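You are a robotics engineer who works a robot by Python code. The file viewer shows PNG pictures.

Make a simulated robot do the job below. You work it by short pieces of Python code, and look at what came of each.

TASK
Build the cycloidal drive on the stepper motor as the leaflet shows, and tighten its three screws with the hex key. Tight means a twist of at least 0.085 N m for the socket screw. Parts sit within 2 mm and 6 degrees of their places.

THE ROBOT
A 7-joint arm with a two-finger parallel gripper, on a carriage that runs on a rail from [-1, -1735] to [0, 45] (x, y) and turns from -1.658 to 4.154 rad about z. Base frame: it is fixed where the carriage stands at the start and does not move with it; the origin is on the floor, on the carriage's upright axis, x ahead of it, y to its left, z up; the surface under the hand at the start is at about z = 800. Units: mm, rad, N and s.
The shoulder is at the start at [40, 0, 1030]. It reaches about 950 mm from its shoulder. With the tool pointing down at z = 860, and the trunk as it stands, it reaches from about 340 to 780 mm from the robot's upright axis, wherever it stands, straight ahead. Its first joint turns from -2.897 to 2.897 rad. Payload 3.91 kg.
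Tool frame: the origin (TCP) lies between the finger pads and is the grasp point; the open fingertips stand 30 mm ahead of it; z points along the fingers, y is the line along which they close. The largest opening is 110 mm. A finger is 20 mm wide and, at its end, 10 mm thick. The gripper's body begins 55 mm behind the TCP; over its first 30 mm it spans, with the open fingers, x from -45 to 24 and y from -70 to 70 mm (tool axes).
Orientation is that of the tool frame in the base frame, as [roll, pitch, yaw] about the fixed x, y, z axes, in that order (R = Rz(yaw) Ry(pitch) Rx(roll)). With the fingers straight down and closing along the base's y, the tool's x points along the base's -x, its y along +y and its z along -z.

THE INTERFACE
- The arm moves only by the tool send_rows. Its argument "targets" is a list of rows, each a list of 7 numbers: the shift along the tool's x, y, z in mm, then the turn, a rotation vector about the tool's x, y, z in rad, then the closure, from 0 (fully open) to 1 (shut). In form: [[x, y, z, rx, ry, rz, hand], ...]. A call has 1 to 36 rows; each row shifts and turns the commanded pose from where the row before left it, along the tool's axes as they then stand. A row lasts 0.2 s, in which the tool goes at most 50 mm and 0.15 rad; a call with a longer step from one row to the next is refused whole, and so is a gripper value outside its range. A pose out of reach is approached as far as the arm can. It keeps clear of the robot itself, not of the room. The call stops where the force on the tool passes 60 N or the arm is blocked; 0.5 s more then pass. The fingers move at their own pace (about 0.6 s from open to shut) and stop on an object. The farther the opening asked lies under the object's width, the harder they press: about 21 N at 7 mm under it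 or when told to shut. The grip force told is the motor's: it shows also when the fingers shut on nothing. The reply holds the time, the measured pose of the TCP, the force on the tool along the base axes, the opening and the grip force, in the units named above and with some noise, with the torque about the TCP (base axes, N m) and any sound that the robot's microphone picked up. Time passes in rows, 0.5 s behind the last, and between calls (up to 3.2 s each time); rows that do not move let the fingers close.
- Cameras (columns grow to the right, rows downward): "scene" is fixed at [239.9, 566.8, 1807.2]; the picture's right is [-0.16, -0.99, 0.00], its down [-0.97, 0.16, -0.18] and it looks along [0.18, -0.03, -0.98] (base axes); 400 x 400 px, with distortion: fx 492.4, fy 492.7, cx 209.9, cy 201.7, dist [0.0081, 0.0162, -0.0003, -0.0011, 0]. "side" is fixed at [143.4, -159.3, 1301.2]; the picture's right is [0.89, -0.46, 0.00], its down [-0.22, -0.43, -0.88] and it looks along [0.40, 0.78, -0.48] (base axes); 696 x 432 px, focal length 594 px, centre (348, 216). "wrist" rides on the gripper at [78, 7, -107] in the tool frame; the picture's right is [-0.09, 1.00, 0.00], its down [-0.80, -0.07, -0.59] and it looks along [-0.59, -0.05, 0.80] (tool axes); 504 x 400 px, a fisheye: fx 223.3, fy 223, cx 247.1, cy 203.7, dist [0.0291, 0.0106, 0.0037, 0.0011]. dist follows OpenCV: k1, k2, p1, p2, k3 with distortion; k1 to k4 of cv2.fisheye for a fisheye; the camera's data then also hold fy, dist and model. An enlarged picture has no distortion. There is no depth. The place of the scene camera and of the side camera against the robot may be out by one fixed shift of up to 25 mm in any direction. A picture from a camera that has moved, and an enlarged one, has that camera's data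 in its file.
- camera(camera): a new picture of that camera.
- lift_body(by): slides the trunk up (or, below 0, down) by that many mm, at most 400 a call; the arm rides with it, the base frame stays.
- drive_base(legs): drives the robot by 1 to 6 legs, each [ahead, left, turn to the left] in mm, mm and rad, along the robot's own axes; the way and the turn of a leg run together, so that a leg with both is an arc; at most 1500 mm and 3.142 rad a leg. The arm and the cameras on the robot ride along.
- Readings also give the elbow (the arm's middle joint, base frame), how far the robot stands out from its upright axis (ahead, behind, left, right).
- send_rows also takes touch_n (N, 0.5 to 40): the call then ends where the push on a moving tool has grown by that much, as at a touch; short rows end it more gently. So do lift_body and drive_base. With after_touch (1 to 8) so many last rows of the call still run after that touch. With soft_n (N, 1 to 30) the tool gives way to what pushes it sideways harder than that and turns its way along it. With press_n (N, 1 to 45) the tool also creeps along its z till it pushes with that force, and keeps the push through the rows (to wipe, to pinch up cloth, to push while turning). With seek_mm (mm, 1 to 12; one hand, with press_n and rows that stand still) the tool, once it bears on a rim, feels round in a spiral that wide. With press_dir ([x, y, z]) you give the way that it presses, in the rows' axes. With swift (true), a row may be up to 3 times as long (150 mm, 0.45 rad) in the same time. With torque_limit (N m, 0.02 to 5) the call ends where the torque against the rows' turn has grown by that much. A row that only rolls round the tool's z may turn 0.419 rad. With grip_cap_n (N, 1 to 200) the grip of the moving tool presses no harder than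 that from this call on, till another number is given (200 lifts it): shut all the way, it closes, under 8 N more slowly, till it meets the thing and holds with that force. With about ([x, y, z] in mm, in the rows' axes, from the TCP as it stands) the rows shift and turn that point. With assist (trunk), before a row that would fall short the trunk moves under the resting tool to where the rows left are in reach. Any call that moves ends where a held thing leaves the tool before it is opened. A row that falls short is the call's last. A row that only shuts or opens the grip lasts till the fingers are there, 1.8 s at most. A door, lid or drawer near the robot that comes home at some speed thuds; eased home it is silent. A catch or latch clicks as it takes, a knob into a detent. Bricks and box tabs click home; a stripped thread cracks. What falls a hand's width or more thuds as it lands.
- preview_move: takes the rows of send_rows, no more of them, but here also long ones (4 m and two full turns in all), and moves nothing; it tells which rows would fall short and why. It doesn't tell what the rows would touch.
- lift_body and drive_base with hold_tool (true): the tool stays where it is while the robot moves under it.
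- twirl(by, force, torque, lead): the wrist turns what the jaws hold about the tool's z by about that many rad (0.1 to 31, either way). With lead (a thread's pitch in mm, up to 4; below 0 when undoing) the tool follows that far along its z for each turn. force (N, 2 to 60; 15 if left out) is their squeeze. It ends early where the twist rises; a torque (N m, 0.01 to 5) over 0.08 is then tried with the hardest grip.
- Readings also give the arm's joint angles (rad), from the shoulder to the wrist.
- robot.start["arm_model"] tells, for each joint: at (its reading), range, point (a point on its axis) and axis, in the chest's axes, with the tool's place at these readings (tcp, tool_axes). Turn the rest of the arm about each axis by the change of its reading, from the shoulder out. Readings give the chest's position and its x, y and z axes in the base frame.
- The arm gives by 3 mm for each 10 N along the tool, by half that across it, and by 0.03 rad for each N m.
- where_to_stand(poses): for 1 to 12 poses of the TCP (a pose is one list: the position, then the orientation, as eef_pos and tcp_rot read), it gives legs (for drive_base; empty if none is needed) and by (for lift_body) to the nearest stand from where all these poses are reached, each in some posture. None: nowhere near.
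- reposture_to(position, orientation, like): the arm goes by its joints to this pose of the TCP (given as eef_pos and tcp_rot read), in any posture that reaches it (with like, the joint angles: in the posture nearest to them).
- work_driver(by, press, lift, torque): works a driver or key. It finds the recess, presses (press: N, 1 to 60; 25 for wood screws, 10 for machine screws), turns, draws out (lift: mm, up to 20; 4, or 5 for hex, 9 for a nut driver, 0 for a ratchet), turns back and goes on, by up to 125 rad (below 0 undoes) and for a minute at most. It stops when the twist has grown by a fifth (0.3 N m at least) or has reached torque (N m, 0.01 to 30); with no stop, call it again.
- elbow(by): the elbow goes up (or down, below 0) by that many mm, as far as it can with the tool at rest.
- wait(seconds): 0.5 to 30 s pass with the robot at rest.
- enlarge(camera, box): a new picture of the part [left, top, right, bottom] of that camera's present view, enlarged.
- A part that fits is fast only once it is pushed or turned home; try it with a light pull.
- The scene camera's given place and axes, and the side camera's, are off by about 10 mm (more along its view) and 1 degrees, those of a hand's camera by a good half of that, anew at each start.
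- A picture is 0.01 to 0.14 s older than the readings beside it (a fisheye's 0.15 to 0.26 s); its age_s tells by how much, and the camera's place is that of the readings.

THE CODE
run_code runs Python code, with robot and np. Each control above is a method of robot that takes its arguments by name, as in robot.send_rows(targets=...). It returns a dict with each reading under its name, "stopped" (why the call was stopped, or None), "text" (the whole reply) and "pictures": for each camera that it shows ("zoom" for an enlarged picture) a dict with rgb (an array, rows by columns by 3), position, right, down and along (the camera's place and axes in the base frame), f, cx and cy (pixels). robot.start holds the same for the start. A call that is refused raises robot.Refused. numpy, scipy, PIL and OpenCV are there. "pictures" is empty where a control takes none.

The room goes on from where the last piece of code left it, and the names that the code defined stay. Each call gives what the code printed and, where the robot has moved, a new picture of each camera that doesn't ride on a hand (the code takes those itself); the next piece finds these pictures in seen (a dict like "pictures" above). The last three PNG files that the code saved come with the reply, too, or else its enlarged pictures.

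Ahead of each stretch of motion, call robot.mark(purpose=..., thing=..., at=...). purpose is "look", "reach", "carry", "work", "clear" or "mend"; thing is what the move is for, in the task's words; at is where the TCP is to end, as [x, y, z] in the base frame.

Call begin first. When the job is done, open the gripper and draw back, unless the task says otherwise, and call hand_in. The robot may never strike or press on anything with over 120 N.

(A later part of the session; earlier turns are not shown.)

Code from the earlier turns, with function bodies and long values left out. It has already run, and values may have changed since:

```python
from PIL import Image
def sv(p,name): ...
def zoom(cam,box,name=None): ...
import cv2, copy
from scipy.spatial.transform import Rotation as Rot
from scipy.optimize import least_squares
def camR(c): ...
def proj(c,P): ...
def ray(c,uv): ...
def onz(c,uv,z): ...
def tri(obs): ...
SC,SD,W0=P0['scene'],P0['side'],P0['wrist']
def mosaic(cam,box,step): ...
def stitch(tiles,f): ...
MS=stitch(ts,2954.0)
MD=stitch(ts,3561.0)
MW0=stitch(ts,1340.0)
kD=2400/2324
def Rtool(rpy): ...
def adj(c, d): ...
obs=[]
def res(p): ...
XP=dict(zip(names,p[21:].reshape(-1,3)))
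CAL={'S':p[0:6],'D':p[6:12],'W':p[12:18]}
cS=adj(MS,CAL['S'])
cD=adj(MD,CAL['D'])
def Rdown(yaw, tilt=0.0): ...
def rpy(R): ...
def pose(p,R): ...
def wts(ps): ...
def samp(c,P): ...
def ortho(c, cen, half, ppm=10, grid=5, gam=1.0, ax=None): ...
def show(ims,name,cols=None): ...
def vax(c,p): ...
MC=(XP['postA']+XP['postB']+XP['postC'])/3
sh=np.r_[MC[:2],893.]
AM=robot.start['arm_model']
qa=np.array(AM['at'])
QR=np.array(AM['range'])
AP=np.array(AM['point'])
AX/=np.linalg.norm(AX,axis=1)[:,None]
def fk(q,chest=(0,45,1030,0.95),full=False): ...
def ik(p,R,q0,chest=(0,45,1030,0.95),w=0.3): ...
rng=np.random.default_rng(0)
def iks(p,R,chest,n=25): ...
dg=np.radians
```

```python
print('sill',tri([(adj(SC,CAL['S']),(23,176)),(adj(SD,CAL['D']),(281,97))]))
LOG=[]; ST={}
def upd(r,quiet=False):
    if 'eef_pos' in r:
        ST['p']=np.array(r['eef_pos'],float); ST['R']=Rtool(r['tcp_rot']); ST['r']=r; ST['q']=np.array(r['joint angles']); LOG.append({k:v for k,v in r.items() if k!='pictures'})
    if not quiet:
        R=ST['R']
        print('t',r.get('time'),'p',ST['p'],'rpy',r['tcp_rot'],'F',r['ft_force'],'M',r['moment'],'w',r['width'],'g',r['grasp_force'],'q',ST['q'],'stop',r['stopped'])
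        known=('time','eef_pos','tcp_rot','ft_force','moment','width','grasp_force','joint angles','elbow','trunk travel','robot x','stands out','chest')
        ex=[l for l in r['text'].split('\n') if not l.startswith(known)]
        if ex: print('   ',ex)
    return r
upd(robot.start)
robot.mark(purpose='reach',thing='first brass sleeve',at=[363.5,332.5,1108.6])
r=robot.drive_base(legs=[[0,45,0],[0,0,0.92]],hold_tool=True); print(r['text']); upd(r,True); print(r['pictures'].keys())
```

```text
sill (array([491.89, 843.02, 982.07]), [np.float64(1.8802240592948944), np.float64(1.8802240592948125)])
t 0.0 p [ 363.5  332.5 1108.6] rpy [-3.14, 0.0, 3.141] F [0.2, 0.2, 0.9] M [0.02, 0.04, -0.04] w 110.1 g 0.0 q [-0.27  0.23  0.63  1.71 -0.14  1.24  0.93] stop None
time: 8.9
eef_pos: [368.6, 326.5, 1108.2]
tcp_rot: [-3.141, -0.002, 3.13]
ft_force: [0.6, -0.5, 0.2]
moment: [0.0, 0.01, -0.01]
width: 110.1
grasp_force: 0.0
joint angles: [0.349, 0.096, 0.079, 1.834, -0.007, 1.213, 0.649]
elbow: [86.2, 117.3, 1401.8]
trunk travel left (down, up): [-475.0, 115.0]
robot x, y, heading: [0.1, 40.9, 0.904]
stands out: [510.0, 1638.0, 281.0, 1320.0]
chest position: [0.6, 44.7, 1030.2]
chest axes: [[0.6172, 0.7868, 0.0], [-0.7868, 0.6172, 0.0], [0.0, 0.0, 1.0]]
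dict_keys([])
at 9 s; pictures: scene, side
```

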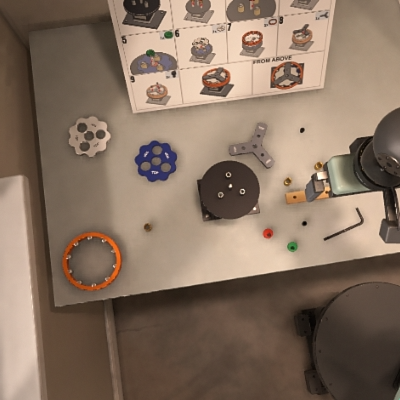

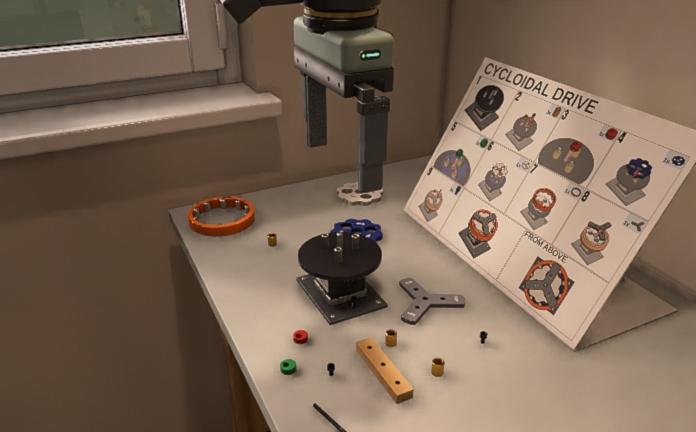

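```python
from scipy.spatial.transform import Slerp
from scipy.ndimage import gaussian_filter1d
CH=(0.6,44.7,1030.2,0.9055)
def hv(w): return float(np.clip(1-w/110.,0,1))
ST['h']=0.0
def plan(wps,v=220.,w=0.62,blend=25.,acc=450.,start=None):
    # wps: (p,R[,hand]) ; hand holds from the start of that leg
    p0,R0=start if start else (ST['p'],ST['R'])
    ps=[np.array(p0,float)]; Rs=[R0]; hs=[]; h=ST['h']
    for wp in wps:
        ps.append(np.array(wp[0],float)); Rs.append(Rs[-1] if wp[1] is None else wp[1])
        if len(wp)>2 and wp[2] is not None: h=wp[2]
        hs.append(h)
    Q=Rot.from_matrix(np.array(Rs)); L=[max(np.linalg.norm(ps[i+1]-ps[i]),(Q[i].inv()*Q[i+1]).magnitude()*v/w,1e-3) for i in range(len(wps))]
    S=np.r_[0,np.cumsum(L)]; n=max(int(S[-1]*2),20); s=np.linspace(0,S[-1],n)
    P=np.stack([np.interp(s,S,np.array(ps)[:,k]) for k in range(3)],1); q=Slerp(S,Q)(s).as_quat()
    for i in range(1,n):
        if q[i]@q[i-1]<0: q[i]=-q[i]
    if len(wps)>1 and blend>0:
        sg=blend/2.5/(s[1]-s[0]); m=min(int(4*sg)+1,n-1)
        def sm(A):
            B=np.vstack([2*A[0]-A[m:0:-1],A,2*A[-1]-A[-2:-m-2:-1]]); return gaussian_filter1d(B,sg,axis=0,mode='nearest')[m:m+n]
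        P2=sm(P); q2=sm(q); P2[0],P2[-1],q2[0],q2[-1]=P[0],P[-1],q[0],q[-1]; P,q=P2,q2
    vp=min(v,np.sqrt(acc*S[-1])); ta=vp/acc; T=S[-1]/vp+ta; N=max(int(np.ceil(T/0.2)),1); t=np.arange(1,N+1)/N*T
    st=np.where(t<ta,.5*acc*t**2,np.where(t>T-ta,S[-1]-.5*acc*(T-t)**2,.5*acc*ta**2+vp*(t-ta)))
    rows=[]; pc,Rc=ps[0],Rs[0]; poses=[]
    for si in st:
        pi=np.array([np.interp(si,s,P[:,k]) for k in range(3)]); Ri=Rot.from_quat([np.interp(si,s,q[:,k]) for k in range(4)]).as_matrix()
        leg=min(int(np.searchsorted(S,si-1e-6))-1,len(hs)-1)
        rows.append([float(a) for a in np.r_[Rc.T@(pi-pc),Rot.from_matrix(Rc.T@Ri).as_rotvec(),hs[max(leg,0)]]]); pc,Rc=pi,Ri; poses.append((pi,Ri))
    return rows,poses
def send(rows,quiet=False,**kw):
    for i in range(0,len(rows),36):
        r=robot.send_rows(targets=rows[i:i+36],**kw); ST['h']=rows[i:i+36][-1][6]; upd(r,quiet)
        if r['stopped']: break
    return r
def go(wps,v=220.,w=0.62,blend=25.,acc=450.,still=0,**kw):
    rows,_=plan(wps,v,w,blend,acc); rows+=[[0,0,0,0,0,0,rows[-1][6]]]*still
    r=send(rows,**kw); Rt=[x[1] for x in wps if x[1] is not None]
    print('   err',ST['p']-np.array(wps[-1][0]), np.degrees(Rot.from_matrix(ST['R']@Rt[-1].T).as_rotvec()) if Rt else ''); return r
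def prev(wps,**k):
    rows,_=plan(wps,**k); print(len(rows),robot.preview_move(targets=rows[:36])['text'])
VIEWS=[]
def wzoom(P,half,cam='wrist'):
    # enlarged picture round the 3D point P, half = half size in mm
    b=robot.camera(camera=cam)['pictures'][cam] if cam=='wrist' else (SC if cam=='scene' else SD)
    c=adj(b,CAL[{'wrist':'W','scene':'S','side':'D'}[cam]]); P=np.array(P,float); d=P-c['position']; d/=np.linalg.norm(d)
    e1=np.cross(d,c['down']); e1/=np.linalg.norm(e1); e2=np.cross(d,e1)
    uv=proj(c,[P+half*(a*e1+b_*e2) for a,b_ in((1,0),(-1,0),(0,1),(0,-1))]); H,W=b['rgb'].shape[:2]
    l,t=np.floor(uv.min(0)); r_,bt=np.ceil(uv.max(0))
    return zoom(cam,[max(l,0),max(t,0),min(r_,W),min(bt,H)])
w1=robot.camera(camera='wrist')['pictures']['wrist']
def toolcam(w): return ST['R'].T@(w['position']-ST['p']), ST['R'].T@camR(w)
print(toolcam(w1)); print(Rtool(robot.start['tcp_rot']).T@(W0['position']-robot.start['eef_pos']),np.round(Rtool(robot.start['tcp_rot']).T@camR(W0),4).tolist())
V1={'p':ST['p'].copy(),'R':ST['R'].copy(),'w':110.1,'full':w1,'tiles':mosaic('wrist',[185,55,440,235],(66,66))}; VIEWS.append(V1)
tgt=np.r_[XP['slA'][:2],812+30+45]
prev([(tgt,Rdown(dg(30)),hv(40))])
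robot.mark(purpose='reach',thing='first brass sleeve',at=[float(a) for a in tgt])
go([(tgt,Rdown(dg(30)),hv(40))])
w=robot.camera(camera='wrist')['pictures']['wrist']; sv(w,'w.png'); print(toolcam(w))
```

```text
(array([  78.39,    5.83, -106.45]), array([[-0.09, -0.8 , -0.59],
       [ 1.  , -0.07, -0.05],
       [ 0.  , -0.59,  0.8 ]]))
[  77.5     5.19 -105.71] [[-0.0865, -0.8011, -0.5922], [0.9962, -0.072, -0.0482], [-0.004, -0.5942, 0.8043]]
8 every row is in reach
t 10.9 p [445.9 358.5 886. ] rpy [3.141, -0.005, -2.619] F [0.0, -0.8, 0.5] M [0.02, 0.0, -0.01] w 39.9 g 0.1 q [ 0.41  0.57  0.12  1.83 -0.09  0.75  0.14] stop None
    ["joints allow a turn about the tool's z of: [3.84, -3.84]"]
   err [-1.64  1.68 -1.  ] [-0.11  0.27 -0.06]
(array([  78.8 ,    6.25, -108.4 ]), array([[-0.09, -0.8 , -0.59],
       [ 1.  , -0.07, -0.05],
       [-0.  , -0.59,  0.81]]))
at 11 s; pictures: scene, side, w.png
```

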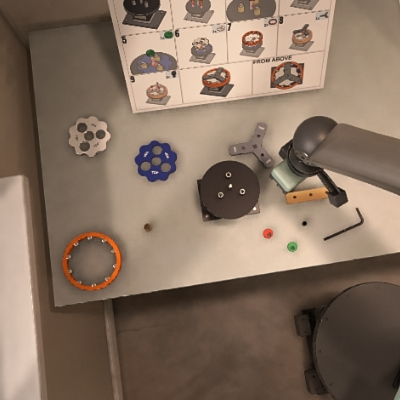

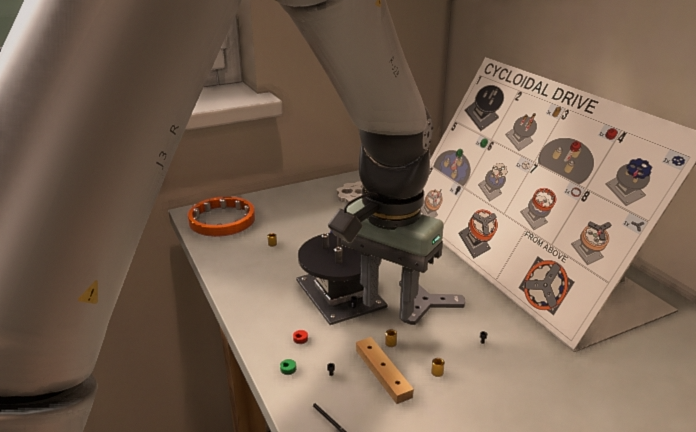

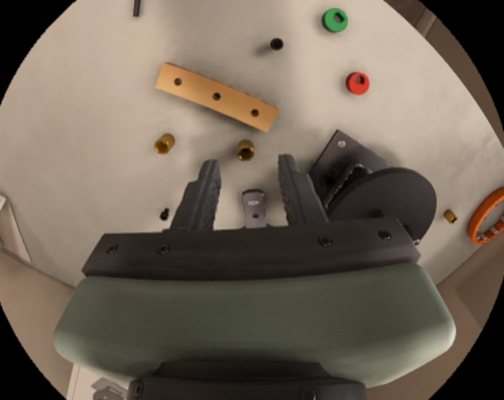

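```python
V2={'p':ST['p'].copy(),'R':ST['R'].copy(),'w':39.9,'full':w,'tiles':mosaic('wrist',[140,5,420,235],(66,66))}; VIEWS.append(V2)
V0={'p':np.array(robot.start['eef_pos']),'R':Rtool(robot.start['tcp_rot']),'w':110.1,'full':W0,'tiles':[MW0]}; VIEWS.insert(0,V0)
from scipy.ndimage import map_coordinates
def best(tiles,P,key='W',marg=0):
    bs=None;bv=-1e9
    for t in tiles:
        c=adj(t,CAL[key]); 
        if (np.asarray(P)-c['position'])@c['along']<=1: continue
        u,v=proj(c,P)[0]; h,w_=t['rgb'].shape[:2]; m=min(u,v,w_-u,h-v)/t['f']
        if m>bv: bv=m;bs=t
    return bs if bv>marg else None
def sampf(c,P):
    uv=proj(c,P.reshape(-1,3)); im=c['rgb']
    if '_s' not in c or c['_s'].shape!=im.shape: c['_s']=np.sqrt(im.astype(np.float32)+4)
    u=uv[:,0].astype(np.float32).reshape(P.shape[0],-1); v=uv[:,1].astype(np.float32).reshape(P.shape[0],-1)
    return cv2.remap(c['_s'],u,v,cv2.INTER_CUBIC,borderMode=cv2.BORDER_REPLICATE).reshape(P.shape[:-1]+(3,))
def fitcirc(c,cen,r,search=0.,tol=0.7,arc=None,fixr=False,ax=None,sign=0):
    a0,a1=(np.array([1.,0,0]),np.array([0,1.,0])) if ax is None else ax
    cen=np.array(cen,float); th=np.linspace(0,2*np.pi,90,endpoint=False) if arc is None else np.radians(np.linspace(arc[0],arc[1],70))
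    e=np.cos(th)[:,None]*a0+np.sin(th)[:,None]*a1
    if search>0:
        g=np.arange(-search,search+.01,0.3); O=(g[:,None,None]*a0+g[None,:,None]*a1).reshape(-1,3)
        A=sampf(c,cen+O[:,None,:]+(r+.35)*e[None]); B=sampf(c,cen+O[:,None,:]+(r-.35)*e[None])
        sc=np.sqrt(np.linalg.norm(A-B,axis=2)).mean(1) if sign==0 else np.tanh(sign*(A-B).sum(2)/3).mean(1); cen=cen+O[np.argmax(sc)]
    for it in range(3):
        d=np.arange(-tol-.3,tol+.301,0.05); I=sampf(c,cen+(r+d)[None,:,None]*e[:,None,:])
        G=gaussian_filter1d(I,2.5,axis=1,order=1); G=np.linalg.norm(G,axis=2) if sign==0 else np.maximum(sign*G.sum(2),0)
        G=G*np.exp(-.5*(d/tol)**2*.7); G[:,:5]=0; G[:,-5:]=0
        k=G.argmax(1); wt=np.sqrt(G.max(1)); wt/=wt.mean()+1e-9; dd=d[k]
        f=lambda x:(dd-x[0]*np.cos(th)-x[1]*np.sin(th)-(0 if fixr else x[2]))*wt
        x=least_squares(f,np.zeros(3),loss='cauchy',f_scale=0.1).x; rms=np.median(np.abs(f(x)))
        cen=cen+x[0]*a0+x[1]*a1; r+=0 if fixr else x[2]
    return cen,r,rms
def circ(im,cen0,half,ppm,cen,r,col=(0,255,0)):
    hx,hy=(half,half) if np.isscalar(half) else half
    for a in np.linspace(0,2*np.pi,36,endpoint=False):
        x=(cen[0]+r*np.cos(a)-cen0[0]+hx)*ppm; y=(hy-(cen[1]+r*np.sin(a)-cen0[1]))*ppm
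        cv2.circle(im,(int(round(x*16)),int(round(y*16))),12,col,-1,shift=4)
    return im
XP['wh0']=np.array([611.8,756.7,802.8]); XP['wh3']=3*XP['wh0']-XP['wh1']-XP['wh2']; XP['bl3']=3*XP['bl0']-XP['bl1']-XP['bl2']
RAD={'st0':4.4,'st1':3.6,'st2':3.6,'st3':3.6,'bh1':3.3,'bh2':3.3,'bh3':3.3,'bl0':10.6,'bl1':11.1,'bl2':11.1,'bl3':11.1,'wh0':10.6,'wh1':11.1,'wh2':11.1,'wh3':11.1}
OBS=[]
def measure(key,tiles,names_,search=0,vi=None,store=True,disp=None,ims=None):
    for n in names_:
        t=best(tiles,XP[n],key)
        if t is None: print(n,'not in view'); continue
        c=adj(t,CAL[key]); cen,r,rms=fitcirc(c,XP[n],RAD[n],search); print(key,vi,n,(cen-XP[n])[:2],round(r,2),round(rms,3))
        if store: OBS.append([key,{k:v for k,v in t.items() if k not in('rgb','_s')},n,proj(c,cen)[0],vi])
        if ims is not None:
            hf=RAD[n]*1.6; ims.append(circ(ortho(c,cen,hf,50/hf,0),cen,hf,50/hf,cen,r))
ims=[]
measure('S',[MS],[n for n in RAD if n not in('bh2','bh3')],ims=ims)
measure('D',[MD],[n for n in RAD if n not in('bl0','bl3','wh0','wh3')],ims=ims)
measure('W',V0['tiles'],[n for n in RAD if n not in('bl2','bl0')],1,0,ims=ims)
measure('W',V1['tiles'],[n for n in RAD if n not in('bl2','bl0','bl3')],3,1,ims=ims)
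measure('W',V2['tiles'],['bh1','bh2','bh3','st3'],6,2,ims=ims)
show(ims,'a.png',12)
```

```text
S None st0 [-0.26 -0.09] 4.69 0.071
S None st1 [-0.33  0.03] 3.7 0.056
S None st2 [-0.17  0.08] 3.66 0.05
S None st3 [-0.33  0.04] 3.68 0.081
S None bh1 [ 0.21 -0.24] 3.33 0.003
S None bl0 [0.26 0.12] 10.43 0.008
S None bl1 [0.54 0.24] 11.03 0.004
S None bl2 [ 0.02 -0.08] 11.02 0.032
S None bl3 [0.25 0.19] 11.02 0.018
S None wh0 [-0.2   0.14] 10.39 0.052
S None wh1 [-0.02  0.04] 10.98 0.045
S None wh2 [-0.23 -0.17] 11.0 0.052
S None wh3 [-0.29  0.54] 10.99 0.048
D None st0 [-0.28 -0.5 ] 4.33 0.057
D None st1 [-0.36 -0.44] 3.33 0.049
D None st2 [-0.17 -0.4 ] 3.33 0.05
D None st3 [-0.34 -0.38] 3.33 0.049
D None bh1 [-0.07 -0.02] 3.3 0.005
D None bh2 [-0.07  0.04] 3.31 0.006
D None bh3 [-0.08 -0.04] 3.32 0.002
D None bl1 [ 0.33 -0.14] 10.81 0.069
D None bl2 [-0.32 -0.62] 10.84 0.054
D None wh1 [-0.02 -0.26] 10.7 0.117
D None wh2 [-0.13 -0.44] 10.72 0.085
W 0 st0 [ 0.33 -0.32] 4.54 0.059
W 0 st1 [ 0.3 -0.3] 3.55 0.06
W 0 st2 [ 0.47 -0.19] 3.46 0.051
W 0 st3 [ 0.18 -0.23] 3.55 0.055
W 0 bh1 [ 0.49 -0.16] 3.31 0.003
W 0 bh2 [ 0.38 -0.2 ] 3.34 0.004
W 0 bh3 [ 0.37 -0.3 ] 3.32 0.004
W 0 bl1 [1.14 0.55] 11.06 0.089
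W 0 bl3 [0.81 0.32] 11.07 0.068
W 0 wh0 [1.24 1.08] 10.31 0.072
W 0 wh1 [1.34 0.87] 10.87 0.064
W 0 wh2 [1.13 0.78] 10.89 0.056
W 0 wh3 [1.29 1.66] 10.91 0.073
W 1 st0 [ 0.91 -2.7 ] 4.52 0.071
W 1 st1 [ 0.84 -2.66] 3.54 0.057
W 1 st2 [ 1.24 -2.49] 3.49 0.049
W 1 st3 [ 0.76 -2.53] 3.54 0.058
W 1 bh1 [ 1.06 -2.36] 3.31 0.007
W 1 bh2 [ 0.94 -2.38] 3.33 0.007
W 1 bh3 [ 1.   -2.43] 3.34 0.005
W 1 bl1 [ 1.72 -2.53] 10.96 0.098
W 1 wh0 [ 1.2  -2.94] 10.24 0.07
W 1 wh1 [ 1.36 -2.95] 10.82 0.076
W 1 wh2 [ 1.23 -3.29] 10.83 0.068
W 1 wh3 [ 1.09 -2.55] 10.84 0.064
W 2 bh1 [ 0.85 -1.74] 3.4 0.0
W 2 bh2 [ 0.93 -2.11] 3.39 0.003
W 2 bh3 [ 1.04 -2.53] 3.42 0.001
W 2 st3 [ 1.41 -0.88] 3.49 0.003
at 11 s; pictures: a.png
```

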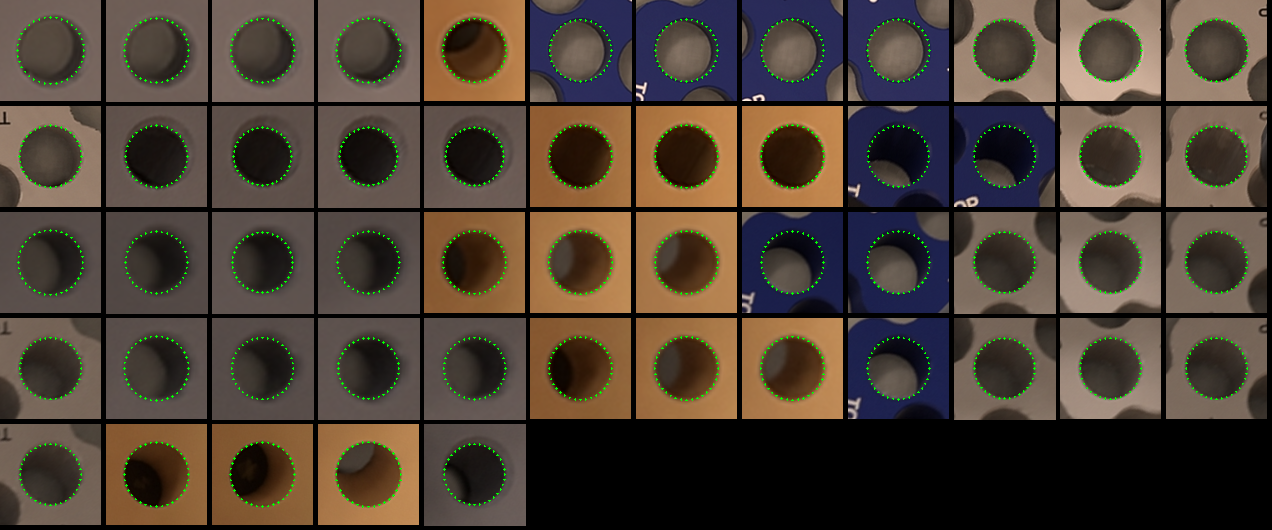

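```python
def tp(v,x): return v['p']+v['R']@np.array(x,float)
def crop(tiles,P,half,key='W',size=300,gam=0.6,marks=()):
    t=best(tiles,P,key); c=adj(t,CAL[key]); u,v=proj(c,P)[0]; dist=(np.asarray(P)-c['position'])@c['along']; hp=half/dist*t['f']; s=size/2/hp
    M=np.array([[s,0,size/2-s*u],[0,s,size/2-s*v]]); im=cv2.warpAffine(t['rgb'],M,(size,size),flags=cv2.INTER_CUBIC); im=np.ascontiguousarray((255*(im/255.)**gam).astype(np.uint8))
    for m in marks:
        for a in proj(c,m): cv2.circle(im,(int(round((s*a[0]+M[0,2])*16)),int(round((s*a[1]+M[1,2])*16))),20,(0,255,0),-1,shift=4)
    return im,t,M
CR=[]
def fcorn(v,sy,wd=None):
    y=sy*(wd or v['w'])/2; return np.array([tp(v,[a,y,30]) for a in (-10,10)]+[tp(v,[a,y+sy*10,30]) for a in (-10,10)]+[tp(v,[a,y,20]) for a in (-10,10)])
zs=[wzoom(tp(V2,[0,0,20]),45,'side')]; V2['side']=zs
for v,tl,key in ((V1,V1['tiles'],'W'),(V2,V2['tiles'],'W'),(V2,zs,'D')):
    for sy in (-1,1):
        P=tp(v,[0,sy*(v['w']/2+3),27])
        if best(tl,P,key) is None:
            print('miss'); continue
        CR.append(crop(tl,P,20,key,400,0.55,[fcorn(v,sy)]))
show([c[0] for c in CR],'a.png',3)
```

```text
miss
at 11 s; pictures: a.png
```

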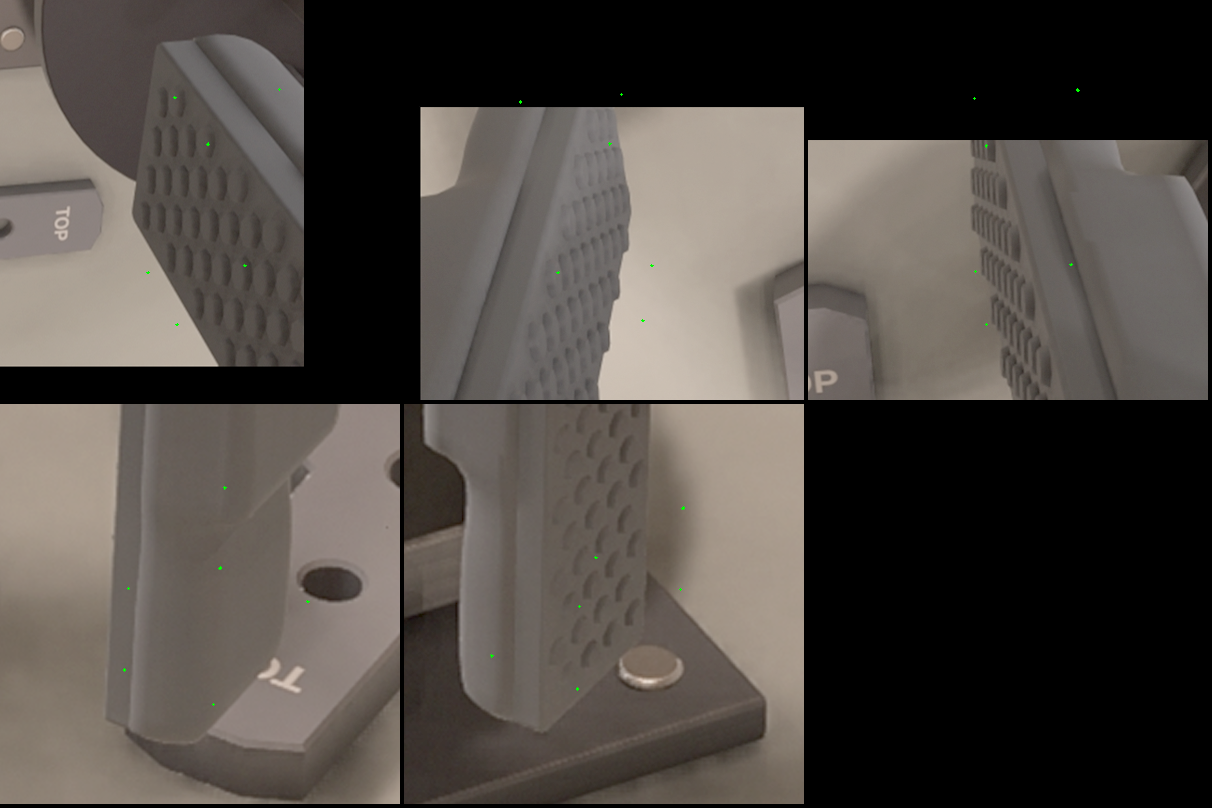

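```python
zL=zoom('wrist',[180,148,246,214]); zR=zoom('wrist',[258,144,324,210]); V2['fing']=[zL,zR]
def gam(im,g=0.55): return (255*(im/255.)**g).astype(np.uint8)
def ticks(im,st=50):
    im=np.ascontiguousarray(im.copy())
    for x in range(0,im.shape[1],st):
        for y in range(0,im.shape[0],st): cv2.circle(im,(x,y),1,(0,255,255),-1)
    return im
print(zL['rgb'].shape)
show([ticks(gam(zL['rgb']))],'a.png'); show([ticks(gam(zR['rgb']))],'b.png')
zD=wzoom(tp(V2,[0,0,25]),36,'side'); V2['side']=[zD]; show([ticks(gam(zD['rgb']))],'c.png')
```

```text
(504, 504, 3)
at 11 s; pictures: a.png, b.png, c.png
```

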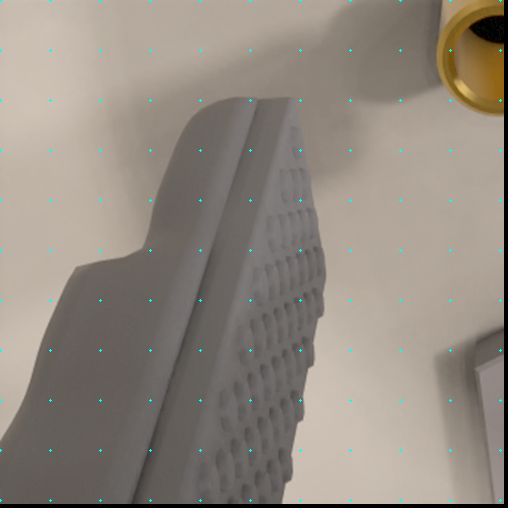

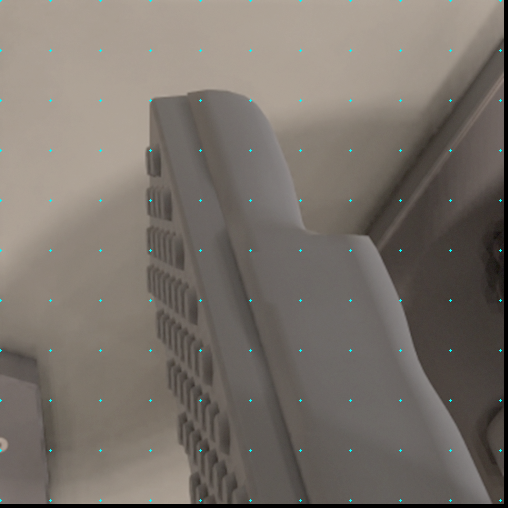

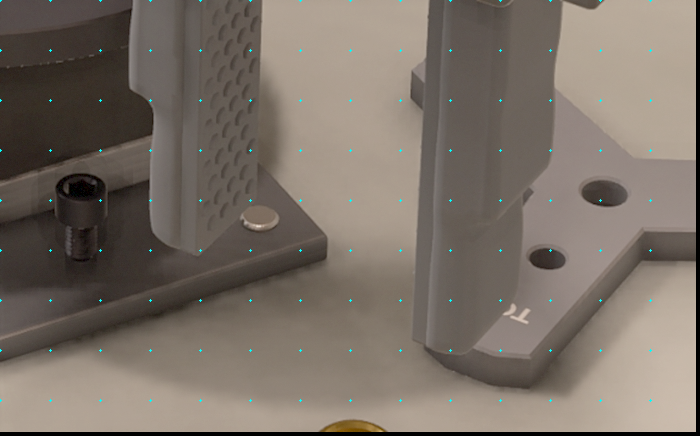

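```python
def strip(t): return {k:v for k,v in t.items() if k not in('rgb','_s')}
def uncrop(cr,uv): im,t,M=cr; return (np.array(uv,float)-M[:,2])/M[0,0]
FOBS=[('W',strip(zL),2,(1,-1,39.9),(291,97),1.5),('W',strip(zL),2,(-1,-1,39.9),(321,268),6),('W',strip(zR),2,(1,1,39.9),(151,99),1.5),
('D',strip(zD),2,(1,1,39.9),(199,254.5),1.5),('D',strip(zD),2,(-1,1,39.9),(254,203),4),('D',strip(zD),2,(1,-1,39.9),(413,341),1.5),
('W',strip(CR[0][1]),1,(1,1,110.1),uncrop(CR[0],(158,44)),1.5),('W',strip(CR[0][1]),1,(-1,1,110.1),uncrop(CR[0],(133,215)),2)]
OBS0=[[k,strip(c),n,uv,0 if k=='W' else None] for k,c,n,uv in obs if n not in RAD]
groups=[['postA','postB','postC'],['st0','st1','st2','st3'],['slA','slB','slC'],['red','green'],['scr1','scr2'],['bh1','bh2','bh3'],['bs1','bs2','bs3'],['bl0','bl1','bl2','bl3','wh0','wh1','wh2','wh3']]
MSAMP=[(v['R'].T@(v['full']['position']-v['p']),v['R'].T@camR(v['full'])) for v in VIEWS]
NZ={}; FG=np.array([10.,0.4]); PM=np.array([78.2,6.6,-107.])
def mnom(pm=None):
    Rm=Rot.from_matrix([m[1] for m in MSAMP]).mean().as_matrix()
    return {'position':PM if pm is None else pm,'right':Rm[:,0],'down':Rm[:,1],'along':Rm[:,2]}
def toolof(c,Mt):
    R=camR(c)@camR(Mt).T; return c['position']-R@Mt['position'],R
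def BA(sp=0.6,sr=0.003,verbose=True):
    global FG,PM
    al=OBS0+OBS; nm=sorted({o[2] for o in al}); vs=sorted({o[4] for o in al if o[0]=='W'}); nv=len(vs); pmm=np.mean([m[0] for m in MSAMP],0); Mn=mnom()
    # group by camera
    G={}
    for j,o in enumerate(al): G.setdefault((o[0],o[4]),[]).append(o)
    GG=[]
    for (k,vi),os_ in G.items():
        c0=os_[0][1]; R0=camR(c0); d=np.array([ray(o[1],o[3])[0]@R0 for o in os_]); idx=[nm.index(o[2]) for o in os_]
        sg=np.array([(o[5] if len(o)>5 else (0.06 if o[2][:2]=='bh' else 0.2 if o[2] in RAD else 0.3))*(1.5 if o[2][:2] in('wh','bl') else 1) for o in os_]); GG.append((k,vi,c0,d,idx,sg,os_))
    def res(p,rep=False):
        D={'S':p[0:6],'D':p[6:12],'W':p[12:18]}; sh=p[18:21]; fg=p[21:23]; pm=p[23:26]; N=p[26:26+6*nv].reshape(-1,6); X=p[26+6*nv:].reshape(-1,3); r=[]; cams={}
        for k,vi,c0,d,idx,sg,os_ in GG:
            c=adj(c0,D[k])
            if k=='W': c=adj(c,N[vs.index(vi)]); cams[vi]=c
            Y=(X[idx]-c['position'])@camR(c); e=(Y-d*(Y*d).sum(1)[:,None]); r.append((e/sg[:,None]).ravel())
            if rep: print(k,vi,{o[2]:round(float(np.linalg.norm(a)),2) for o,a in zip(os_,e)})
        Mt=adj({**Mn,'position':pm},D['W'])
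        for k,c0,vi,(sx,sy,w_),uv,sg in FOBS:
            x=np.array([sx*fg[0],sy*(w_/2+fg[1]),30.])
            if k=='W': c={**c0,**Mt}; e=proj(c,x)[0]-uv
            else: pt,Rt=toolof(cams[vi],Mt); e=proj(adj(c0,D[k]),pt+Rt@x)[0]-uv
            r.append(e/sg)
            if rep: print('f',k,e)
        for k,c in (('S',MS),('D',MD)): r+=[D[k][:3]/0.012,(D[k][3:]-camR(c).T@sh)/np.array([8,8,12])]
        r+=[D['W'][:3]/0.007,D['W'][3:]/np.array([4,4,6]),sh/12,(fg-[10,.4])/[.5,.4],(pm-pmm)/(0.8/np.sqrt(len(MSAMP))),(pm-[78,7,-107])/0.3,(N[:,:3]/sr).ravel(),(N[:,3:]/sp).ravel()]
        for g in groups:
            zs=np.array([X[nm.index(n),2] for n in g if n in nm]); r.append((zs-zs.mean())/0.1)
        return np.concatenate(r)
    p0=np.r_[CAL['S'],CAL['D'],CAL['W'],0,0,0,FG,PM,np.concatenate([NZ.get(v,np.zeros(6)) for v in vs]),np.concatenate([XP[n] for n in nm])]
    xs=np.r_[np.tile([.002]*3+[1]*3,3),np.ones(8),np.tile([.002]*3+[1]*3,nv),np.ones(3*len(nm))]
    s=least_squares(res,p0,x_scale=xs,loss='soft_l1',f_scale=1.5,max_nfev=40); p=s.x
    CAL.update(S=p[0:6],D=p[6:12],W=p[12:18]); FG=p[21:23]; PM=p[23:26]
    for i,v in enumerate(vs): NZ[v]=p[26+6*i:32+6*i]
    for n,x in zip(nm,p[26+6*nv:].reshape(-1,3)): XP[n]=x
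    if verbose: res(p,True)
    print('cost',s.cost,'FG',FG,'PM',PM)
    for k in CAL: print(k,np.degrees(CAL[k][:3]),CAL[k][3:])
    for v in vs: print('view',v,np.degrees(NZ[v][:3]),NZ[v][3:])
    C=np.linalg.pinv(s.jac.T@s.jac); i=26+6*nv+3*nm.index('bh1'); print('sd bh1',np.sqrt(np.diag(C))[i:i+3],'sd W',np.sqrt(np.diag(C))[15:18])
BA()
for n in ('postA','postB','postC','slA','slB','slC','bh1','bh2','bh3','st0','red','bs1','bs2','bs3'): print(n,XP[n])
```

```text
S None {'postA': 0.08, 'postB': 0.06, 'postC': 0.11, 'slA': 0.21, 'slB': 0.17, 'slC': 0.07, 'red': 0.09, 'green': 0.11, 'scr1': 0.01, 'scr2': 0.11, 'bs1': 0.09, 'bs2': 0.04, 'k5': 0.07, 'leaf': 0.16, 'st0': 0.1, 'st1': 0.15, 'st2': 0.1, 'st3': 0.11, 'bh1': 0.04, 'bl0': 0.0, 'bl1': 0.12, 'bl2': 0.13, 'bl3': 0.09, 'wh0': 0.05, 'wh1': 0.06, 'wh2': 0.09, 'wh3': 0.03}
D None {'postA': 0.28, 'postB': 0.09, 'postC': 0.18, 'slA': 0.31, 'slB': 0.27, 'slC': 0.14, 'red': 0.33, 'green': 0.46, 'scr1': 0.32, 'scr2': 0.39, 'bs1': 0.17, 'bs2': 0.06, 'bs3': 0.28, 'k5': 0.09, 'leaf': 0.16, 'st0': 0.09, 'st1': 0.09, 'st2': 0.08, 'st3': 0.12, 'bh1': 0.09, 'bh2': 0.04, 'bh3': 0.04, 'bl1': 0.13, 'bl2': 0.18, 'wh1': 0.14, 'wh2': 0.1}
W 0 {'postA': 0.18, 'postC': 0.25, 'slA': 0.57, 'slB': 0.66, 'slC': 0.19, 'red': 0.27, 'green': 0.24, 'scr1': 0.29, 'scr2': 0.73, 'bs1': 0.1, 'bs3': 0.27, 'k5': 0.02, 'st0': 0.06, 'st1': 0.13, 'st2': 0.1, 'st3': 0.08, 'bh1': 0.06, 'bh2': 0.03, 'bh3': 0.02, 'bl1': 0.11, 'bl3': 0.12, 'wh0': 0.07, 'wh1': 0.09, 'wh2': 0.09, 'wh3': 0.09}
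W 1 {'st0': 0.06, 'st1': 0.06, 'st2': 0.06, 'st3': 0.05, 'bh1': 0.02, 'bh2': 0.03, 'bh3': 0.04, 'bl1': 0.07, 'wh0': 0.03, 'wh1': 0.04, 'wh2': 0.1, 'wh3': 0.05}
W 2 {'bh1': 0.03, 'bh2': 0.03, 'bh3': 0.02, 'st3': 0.04}
f W [-0.4   1.14]
f W [1.24 7.13]
f W [-1.39  0.44]
f D [-2.8   1.28]
f D [ 0.61 -2.44]
f D [-2.45  0.86]
f W [0.43 0.22]
f W [-0.11 -0.34]
cost 34.486718668147546 FG [9.51 0.87] PM [  78.01    6.71 -106.96]
S [ 0.97  0.71 -0.74] [-2.15  4.32 -2.02]
D [ 0.33 -0.85 -0.3 ] [-7.12 -7.45  2.55]
W [ 0.18 -0.25 -0.36] [-0.39  6.1   2.38]
view 0 [-0.05 -0.12 -0.13] [-0.02 -0.08  0.1 ]
view 1 [ 0.06  0.1  -0.06] [ 0.47  0.03 -0.22]
view 2 [ 0.1  -0.04  0.2 ] [-0.46 -0.12 -0.  ]
sd bh1 [0.74 0.69 0.82] sd W [0.58 0.54 0.66]
postA [427.8  463.49 889.9 ]
postB [464.59 484.72 889.91]
postC [427.78 505.74 889.89]
slA [450.73 357.2  817.44]
slB [474.43 286.38 817.44]
slC [399.32 658.19 817.45]
bh1 [415.85 349.29 813.24]
bh2 [415.89 315.36 813.25]
bh3 [416.   281.52 813.23]
st0 [538.06 411.52 806.87]
red [350.04 416.64 807.62]
bs1 [405.45 434.83 806.64]
bs2 [405.27 534.49 806.65]
bs3 [475.25 435.13 806.63]
at 11 s; pictures: none, as the robot has not moved
```

```python
def wc(t,vi=None):
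    c=adj(t,CAL['W']); return adj(c,NZ[vi]) if vi in NZ else c
def MT(): return adj(mnom(),CAL['W'])
def sil(c,cen,r,z0,z1,tol=1.2):
    # silhouette lines of an upright cylinder: returns lateral axis, lateral place, radius
    cen=np.array(cen,float); a0,_=vax(c,cen); zs=np.linspace(z0,z1,25); d=np.arange(-tol-.3,tol+.3,.03); e=[]
    for sgn in (-1,1):
        P=np.r_[cen[:2],0]+zs[:,None,None]*np.array([0,0,1.])+(sgn*(r+d))[None,:,None]*a0
        G=np.linalg.norm(gaussian_filter1d(sampf(c,P).mean(0),4,axis=0,order=1),axis=1); G[:8]=0; G[-8:]=0; e.append(sgn*(r+d[G.argmax()]))
    return a0[:2],a0[:2]@cen[:2]+(e[0]+e[1])/2,(e[1]-e[0])/2
def cyl(c,cen,r,z0,z1):
    th=np.linspace(0,2*np.pi,28,endpoint=False); return np.array([[cen[0]+r*np.cos(a),cen[1]+r*np.sin(a),z] for z in (z0,z1) for a in th])
def view(c,P,half,size=300,g=0.6,marks=(),col=(0,255,0)):
    # picture from the calibrated camera c, aimed at P
    P=np.array(P,float); d=P-c['position']; d/=np.linalg.norm(d); e1=np.cross(c['down'],d); e1/=np.linalg.norm(e1); e2=np.cross(d,e1)
    im=ortho(c,P,half,size/2/half,0,g,(e1,-e2)); dist=np.linalg.norm(P-c['position'])
    vc={'position':c['position'],'right':e1,'down':e2,'along':d,'f':dist*size/2/half,'cx':size/2,'cy':size/2}
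    for m in marks:
        for a in proj(vc,m): cv2.circle(im,(int(round(a[0]*16)),int(round(a[1]*16))),14,col,-1,shift=4)
    return im
cS=adj(MS,CAL['S']); cD=adj(MD,CAL['D'])
def lsq2(L):
    A=np.array([l[0] for l in L]); b=np.array([l[1] for l in L]); x=np.linalg.lstsq(A,b,rcond=None)[0]; return x,A@x-b,[round(l[2],2) for l in L]
ims=[]
for n in ('slA','slB'):
    cw=wc(best(V2['tiles'],XP[n]),2); 
    ce,r_,rms=fitcirc(cS,XP[n],7.3,0,0.5); print(n,'scene',ce,r_,rms)
    L=[sil(cD,XP[n],7.4,803,814),sil(cw,XP[n],7.4,803,814)]; print(n,L,lsq2(L))
    for c in (cS,cD,cw): ims.append(view(c,XP[n]-[0,0,8],14,280,0.7,[cyl(c,XP[n],7.3,800,XP[n][2])]))
show(ims,'a.png',3)
print(toolof(wc(V2['full'],2),MT()),toolof(wc(V2['full']),MT())[0],ST['p'])
```

```text
slA scene [450.7  357.03 817.44] 7.057352424732154 0.09321759491530385
slA [(array([ 0.85, -0.52]), np.float64(198.19705022360654), np.float64(7.385000000000002)), (array([ 0.4 , -0.92]), np.float64(-146.071947842303), np.float64(7.325000000000001))] (array([450.88, 356.95]), array([0., 0.]), [np.float64(7.39), np.float64(7.33)])
slB scene [474.58 286.26 817.44] 7.387996409755937 0.05019958086151032
slB [(array([ 0.79, -0.61]), np.float64(202.93007974955833), np.float64(7.400000000000002)), (array([-0.4 , -0.92]), np.float64(-450.749214011496), np.float64(7.2200000000000015))] (array([474.65, 286.22]), array([0., 0.]), [np.float64(7.4), np.float64(7.22)])
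(array([445.27, 357.22, 887.19]), array([[-0.87, -0.5 , -0.01],
       [-0.5 ,  0.87, -0.  ],
       [ 0.01,  0.  , -1.  ]])) [445.31 357.81 887.38] [445.9 358.5 886. ]
at 11 s; pictures: a.png
```

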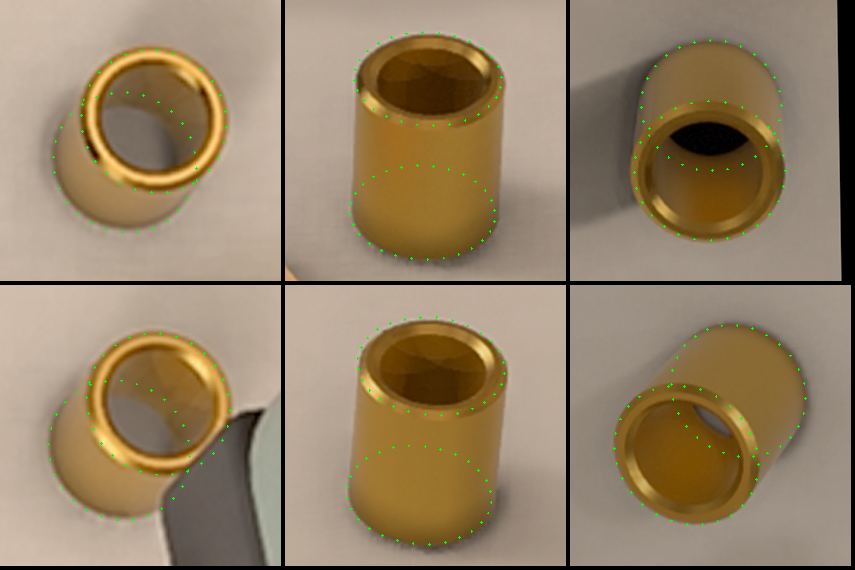

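```python
XP['slA'][:2]=[450.85,357.0]; XP['slB'][:2]=[474.62,286.25]
def campose(verbose=True):
    w=robot.camera(camera='wrist')['pictures']['wrist']; r=ST['r']; Rr=Rtool(r['tcp_rot']); MSAMP.append((Rr.T@(w['position']-np.array(r['eef_pos'])),Rr.T@camR(w)))
    p,R=toolof(wc(w),MT()); ST['w']=w
    if verbose: print('cam-pose',p,'minus reading',p-np.array(r['eef_pos']),np.degrees(Rot.from_matrix(R@Rr.T).as_rotvec()))
    return p,R
def grip(h,n=1,**kw): return send([[0,0,0,0,0,0,h]]*n,**kw)
ST['p'],ST['R']=toolof(wc(V2['full'],2),MT())
tgt=np.r_[XP['slA'][:2],838.]
robot.mark(purpose='reach',thing='first brass sleeve',at=[float(a) for a in tgt])
rows,_=plan([(tgt+[0,0,20],Rdown(dg(30)),hv(30)),(tgt,None)],v=110,acc=300,blend=12)
send(rows+[[0,0,0,0,0,0,hv(30)],[0,0,0,0,0,0,hv(20)],[0,0,0,0,0,0,1.0]])
p,R=campose(); print(np.degrees(Rot.from_matrix(R@Rdown(dg(30)).T).as_rotvec()))
z=wzoom(tp({'p':p,'R':R},[0,0,30]),22); sv(z,'a.png'); z2=wzoom(XP['slA'],30,'side'); sv(z2,'b.png')
```

```text
t 12.9 p [452.  356.6 838.2] rpy [3.138, 0.005, -2.619] F [0.5, 0.2, 0.0] M [-0.02, 0.03, -0.01] w 0.1 g 16.5 q [ 0.41  0.66  0.1   1.84 -0.1   0.64  0.14] stop None
    ['mean force: [0.19, -0.03, -0.22]', "joints allow a turn about the tool's z of: [3.84, -3.84]"]
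cam-pose [452.86 357.14 838.9 ] minus reading [0.86 0.54 0.7 ] [ 0.03 -0.07 -0.03]
[ 0.35 -0.21 -0.08]
at 13 s; pictures: scene, side, a.png, b.png
```

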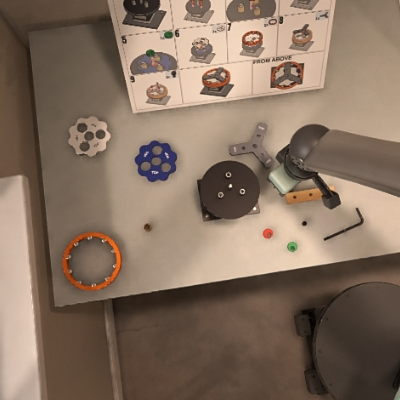

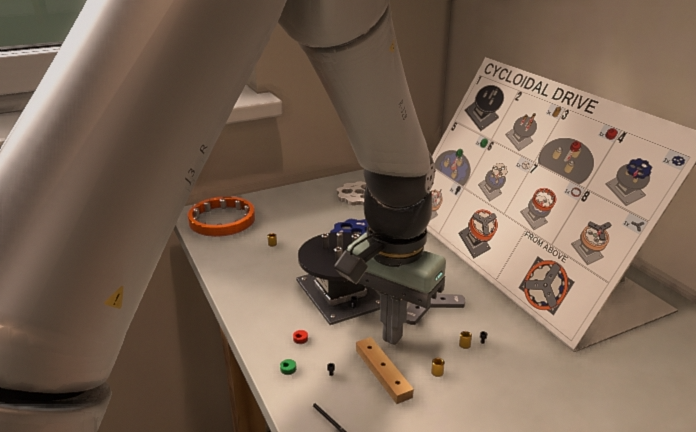

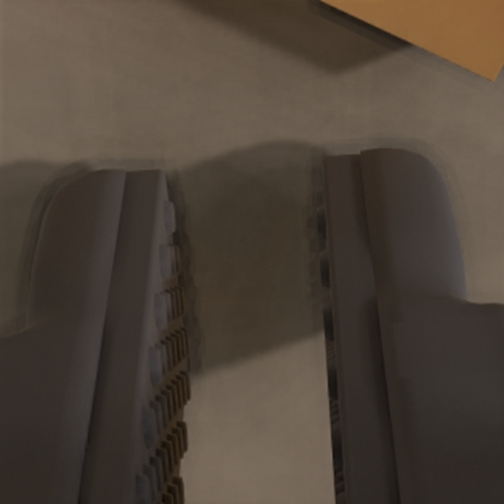

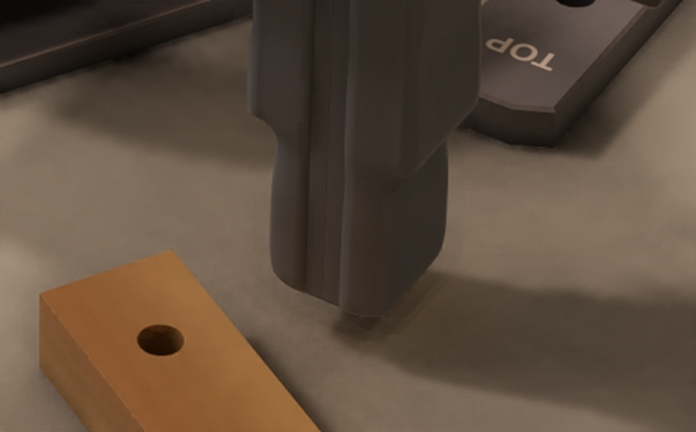

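```python
print(ST['r']['text'])
zd=zoom('side',[420,315,536,387]); zs_=zoom('scene',[275,100,341,166])
sv(zd,'a.png'); sv(zs_,'b.png'); w=robot.camera(camera='wrist')['pictures']['wrist']; sv(w,'w.png'); print(w['age_s'])
print(onz(adj(SD,CAL['D']),(465.5,334),817.4))
```

```text
time: 12.9
eef_pos: [452.0, 356.6, 838.2]
tcp_rot: [3.138, 0.005, -2.619]
ft_force: [0.5, 0.2, 0.0]
mean force: [0.19, -0.03, -0.22]
moment: [-0.02, 0.03, -0.01]
width: 0.1
grasp_force: 16.5
joint angles: [0.405, 0.66, 0.101, 1.836, -0.099, 0.644, 0.136]
elbow: [252.6, 205.6, 1306.9]
joints allow a turn about the tool's z of: [3.84, -3.84]
trunk travel left (down, up): [-475.0, 115.0]
robot x, y, heading: [0.1, 40.9, 0.904]
stands out: [577.0, 1638.0, 282.0, 1320.0]
chest position: [0.6, 44.7, 1030.2]
chest axes: [[0.6173, 0.7868, 0.0], [-0.7868, 0.6173, 0.0], [0.0, 0.0, 1.0]]
0.18
[533.89 313.17 817.4 ]
at 13 s; pictures: a.png, b.png, w.png
```

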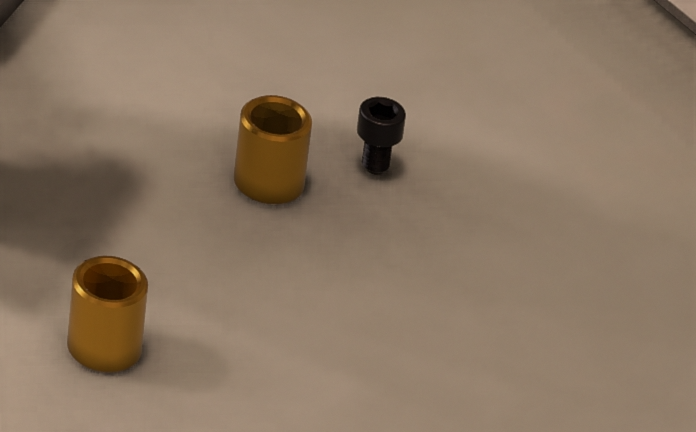

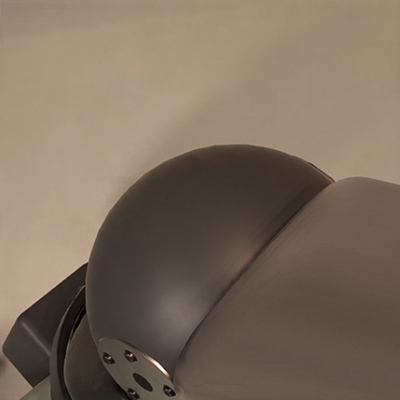

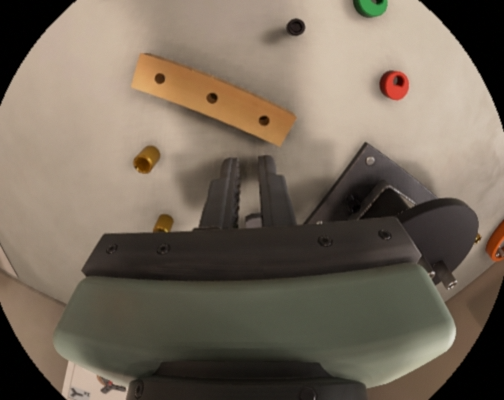

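```python
cz=adj(zd,CAL['D']); XP['slA']=np.array([533.9,313.2,817.4])
ce,r_,rms=fitcirc(cz,XP['slA'],7.3,2,0.5); print(ce,r_,rms,sil(cz,ce,7.4,803,814)); XP['slA']=ce
OBS0=[o for o in OBS0 if o[2]!='slA']; groups[2]=['slB','slC']
print('scr2',XP['scr2'])
ST['p'],ST['R']=(p+ST['p'])/2,R
tgt=np.r_[XP['slA'][:2],862.]
robot.mark(purpose='mend',thing='first brass sleeve, at its new place',at=[float(a) for a in tgt])
go([(ST['p']+[6,-3,34],None,hv(34)),(tgt+[-6,3,14],Rdown(dg(2))),(tgt,None)],v=170,blend=25,still=2)
p,R=campose(); print(np.degrees(Rot.from_matrix(R@Rdown(dg(2)).T).as_rotvec()))
z=wzoom(XP['slA']-[0,0,8],30); sv(z,'a.png')
```

```text
[533.63 311.82 817.4 ] 7.428367660876831 0.06165120079746564 (array([ 0.76, -0.65]), np.float64(204.1971613498054), np.float64(7.400000000000002))
scr2 [556.82 306.07 814.78]
t 15.0 p [533.3 311.  861. ] rpy [-3.136, 0.006, -3.103] F [0.6, 0.2, -0.2] M [-0.01, 0.0, 0.01] w 34.0 g 0.0 q [ 0.45  0.72 -0.03  1.63  0.02  0.79  0.38] stop None
    ['mean force: [0.3, 0.26, -0.69]', "joints allow a turn about the tool's z of: [3.316, -4.189]"]
   err [-0.33 -0.82 -1.  ] [-0.31 -0.36  0.21]
cam-pose [534.73 311.94 860.79] minus reading [ 1.43  0.94 -0.21] [-0.04 -0.03 -0.08]
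[-0.35 -0.39  0.13]
at 15 s; pictures: scene, side, a.png
```

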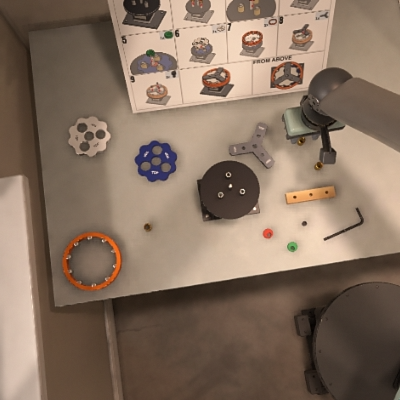

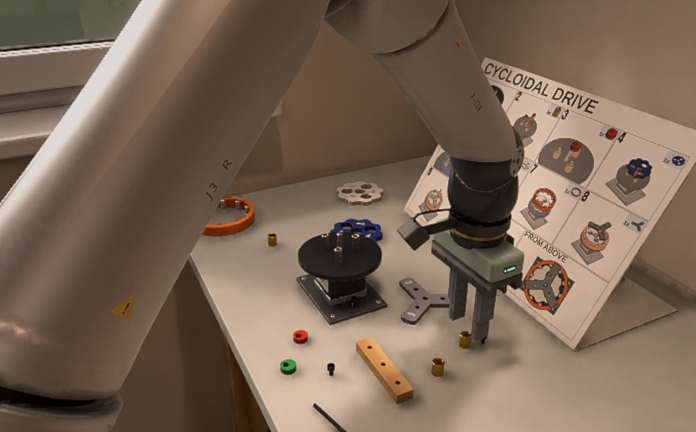

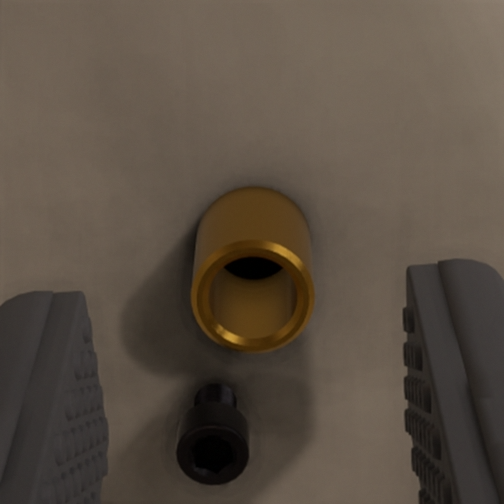

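```python
def inview(P,maxang=68):
    c=wc(ST['w']); d=np.asarray(P)-c['position']; uv=proj(c,P)[0]
    return np.degrees(np.arccos(d@c['along']/np.linalg.norm(d)))<maxang and 8<uv[1]<225 and 8<uv[0]<496
def addview(names_,search=3,img='b.png'):
    vi=len(VIEWS); VIEWS.append({'full':strip(ST['w']),'read':ST['r']['eef_pos'],'q':ST['q'].copy()}); ims=[]
    for n in names_:
        if not inview(XP[n]): print(n,'out'); continue
        t=wzoom(XP[n],RAD[n]+10); measure('W',[t],[n],search,vi,ims=ims)
    if ims and img: show(ims,img,10)
    return vi
vi=addview(['bh1','bh2','bh3','st0','st1','st3'])
cw=wc(z); ce,r_,rms=fitcirc(cw,XP['slA'],7.3,2,0.5,arc=(-80,80),fixr=True); print('sleeve in wrist',ce,sil(cw,ce,7.4,803,814))
BA(verbose=False); print(toolof(wc(ST['w'],vi),MT())[0])
cw=wc(z,vi); ce,r_,rms=fitcirc(cw,XP['slA'],7.3,2,0.5,arc=(-80,80),fixr=True); print('sleeve in wrist',ce,lsq2([sil(cw,ce,7.4,803,814),sil(adj(zd,CAL['D']),ce,7.4,803,814)]))
```

```text
bh1 out
bh2 out
bh3 out
W 3 st0 [0.55 0.43] 4.53 0.047
W 3 st1 [0.66 0.65] 3.48 0.004
W 3 st3 [0.41 0.32] 3.55 0.056
sleeve in wrist [533.97 311.73 817.4 ] (array([-0.06, -1.  ]), np.float64(-340.8719758402169), np.float64(7.385000000000002))
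cost 31.30627719173159 FG [9.5  0.85] PM [  77.82    6.76 -106.99]
S [ 0.99  0.7  -0.74] [-1.93  4.77 -1.77]
D [ 0.33 -0.84 -0.32] [-7.35 -7.4   2.66]
W [ 0.17 -0.26 -0.38] [-0.34  5.82  2.35]
view 0 [-0.06 -0.11 -0.11] [-0.07 -0.07  0.09]
view 1 [ 0.04  0.1  -0.04] [ 0.44  0.05 -0.25]
view 2 [ 0.09 -0.03  0.22] [-0.41  0.01 -0.05]
view 3 [ 0.04 -0.03 -0.04] [-0.01 -0.15  0.1 ]
sd bh1 [0.61 0.57 0.77] sd W [0.53 0.53 0.62]
[534.41 311.82 860.55]
sleeve in wrist [533.39 311.65 817.4 ] (array([533.48, 311.84]), array([-0., -0.]), [np.float64(7.39), np.float64(7.4)])
at 15 s; pictures: b.png
```

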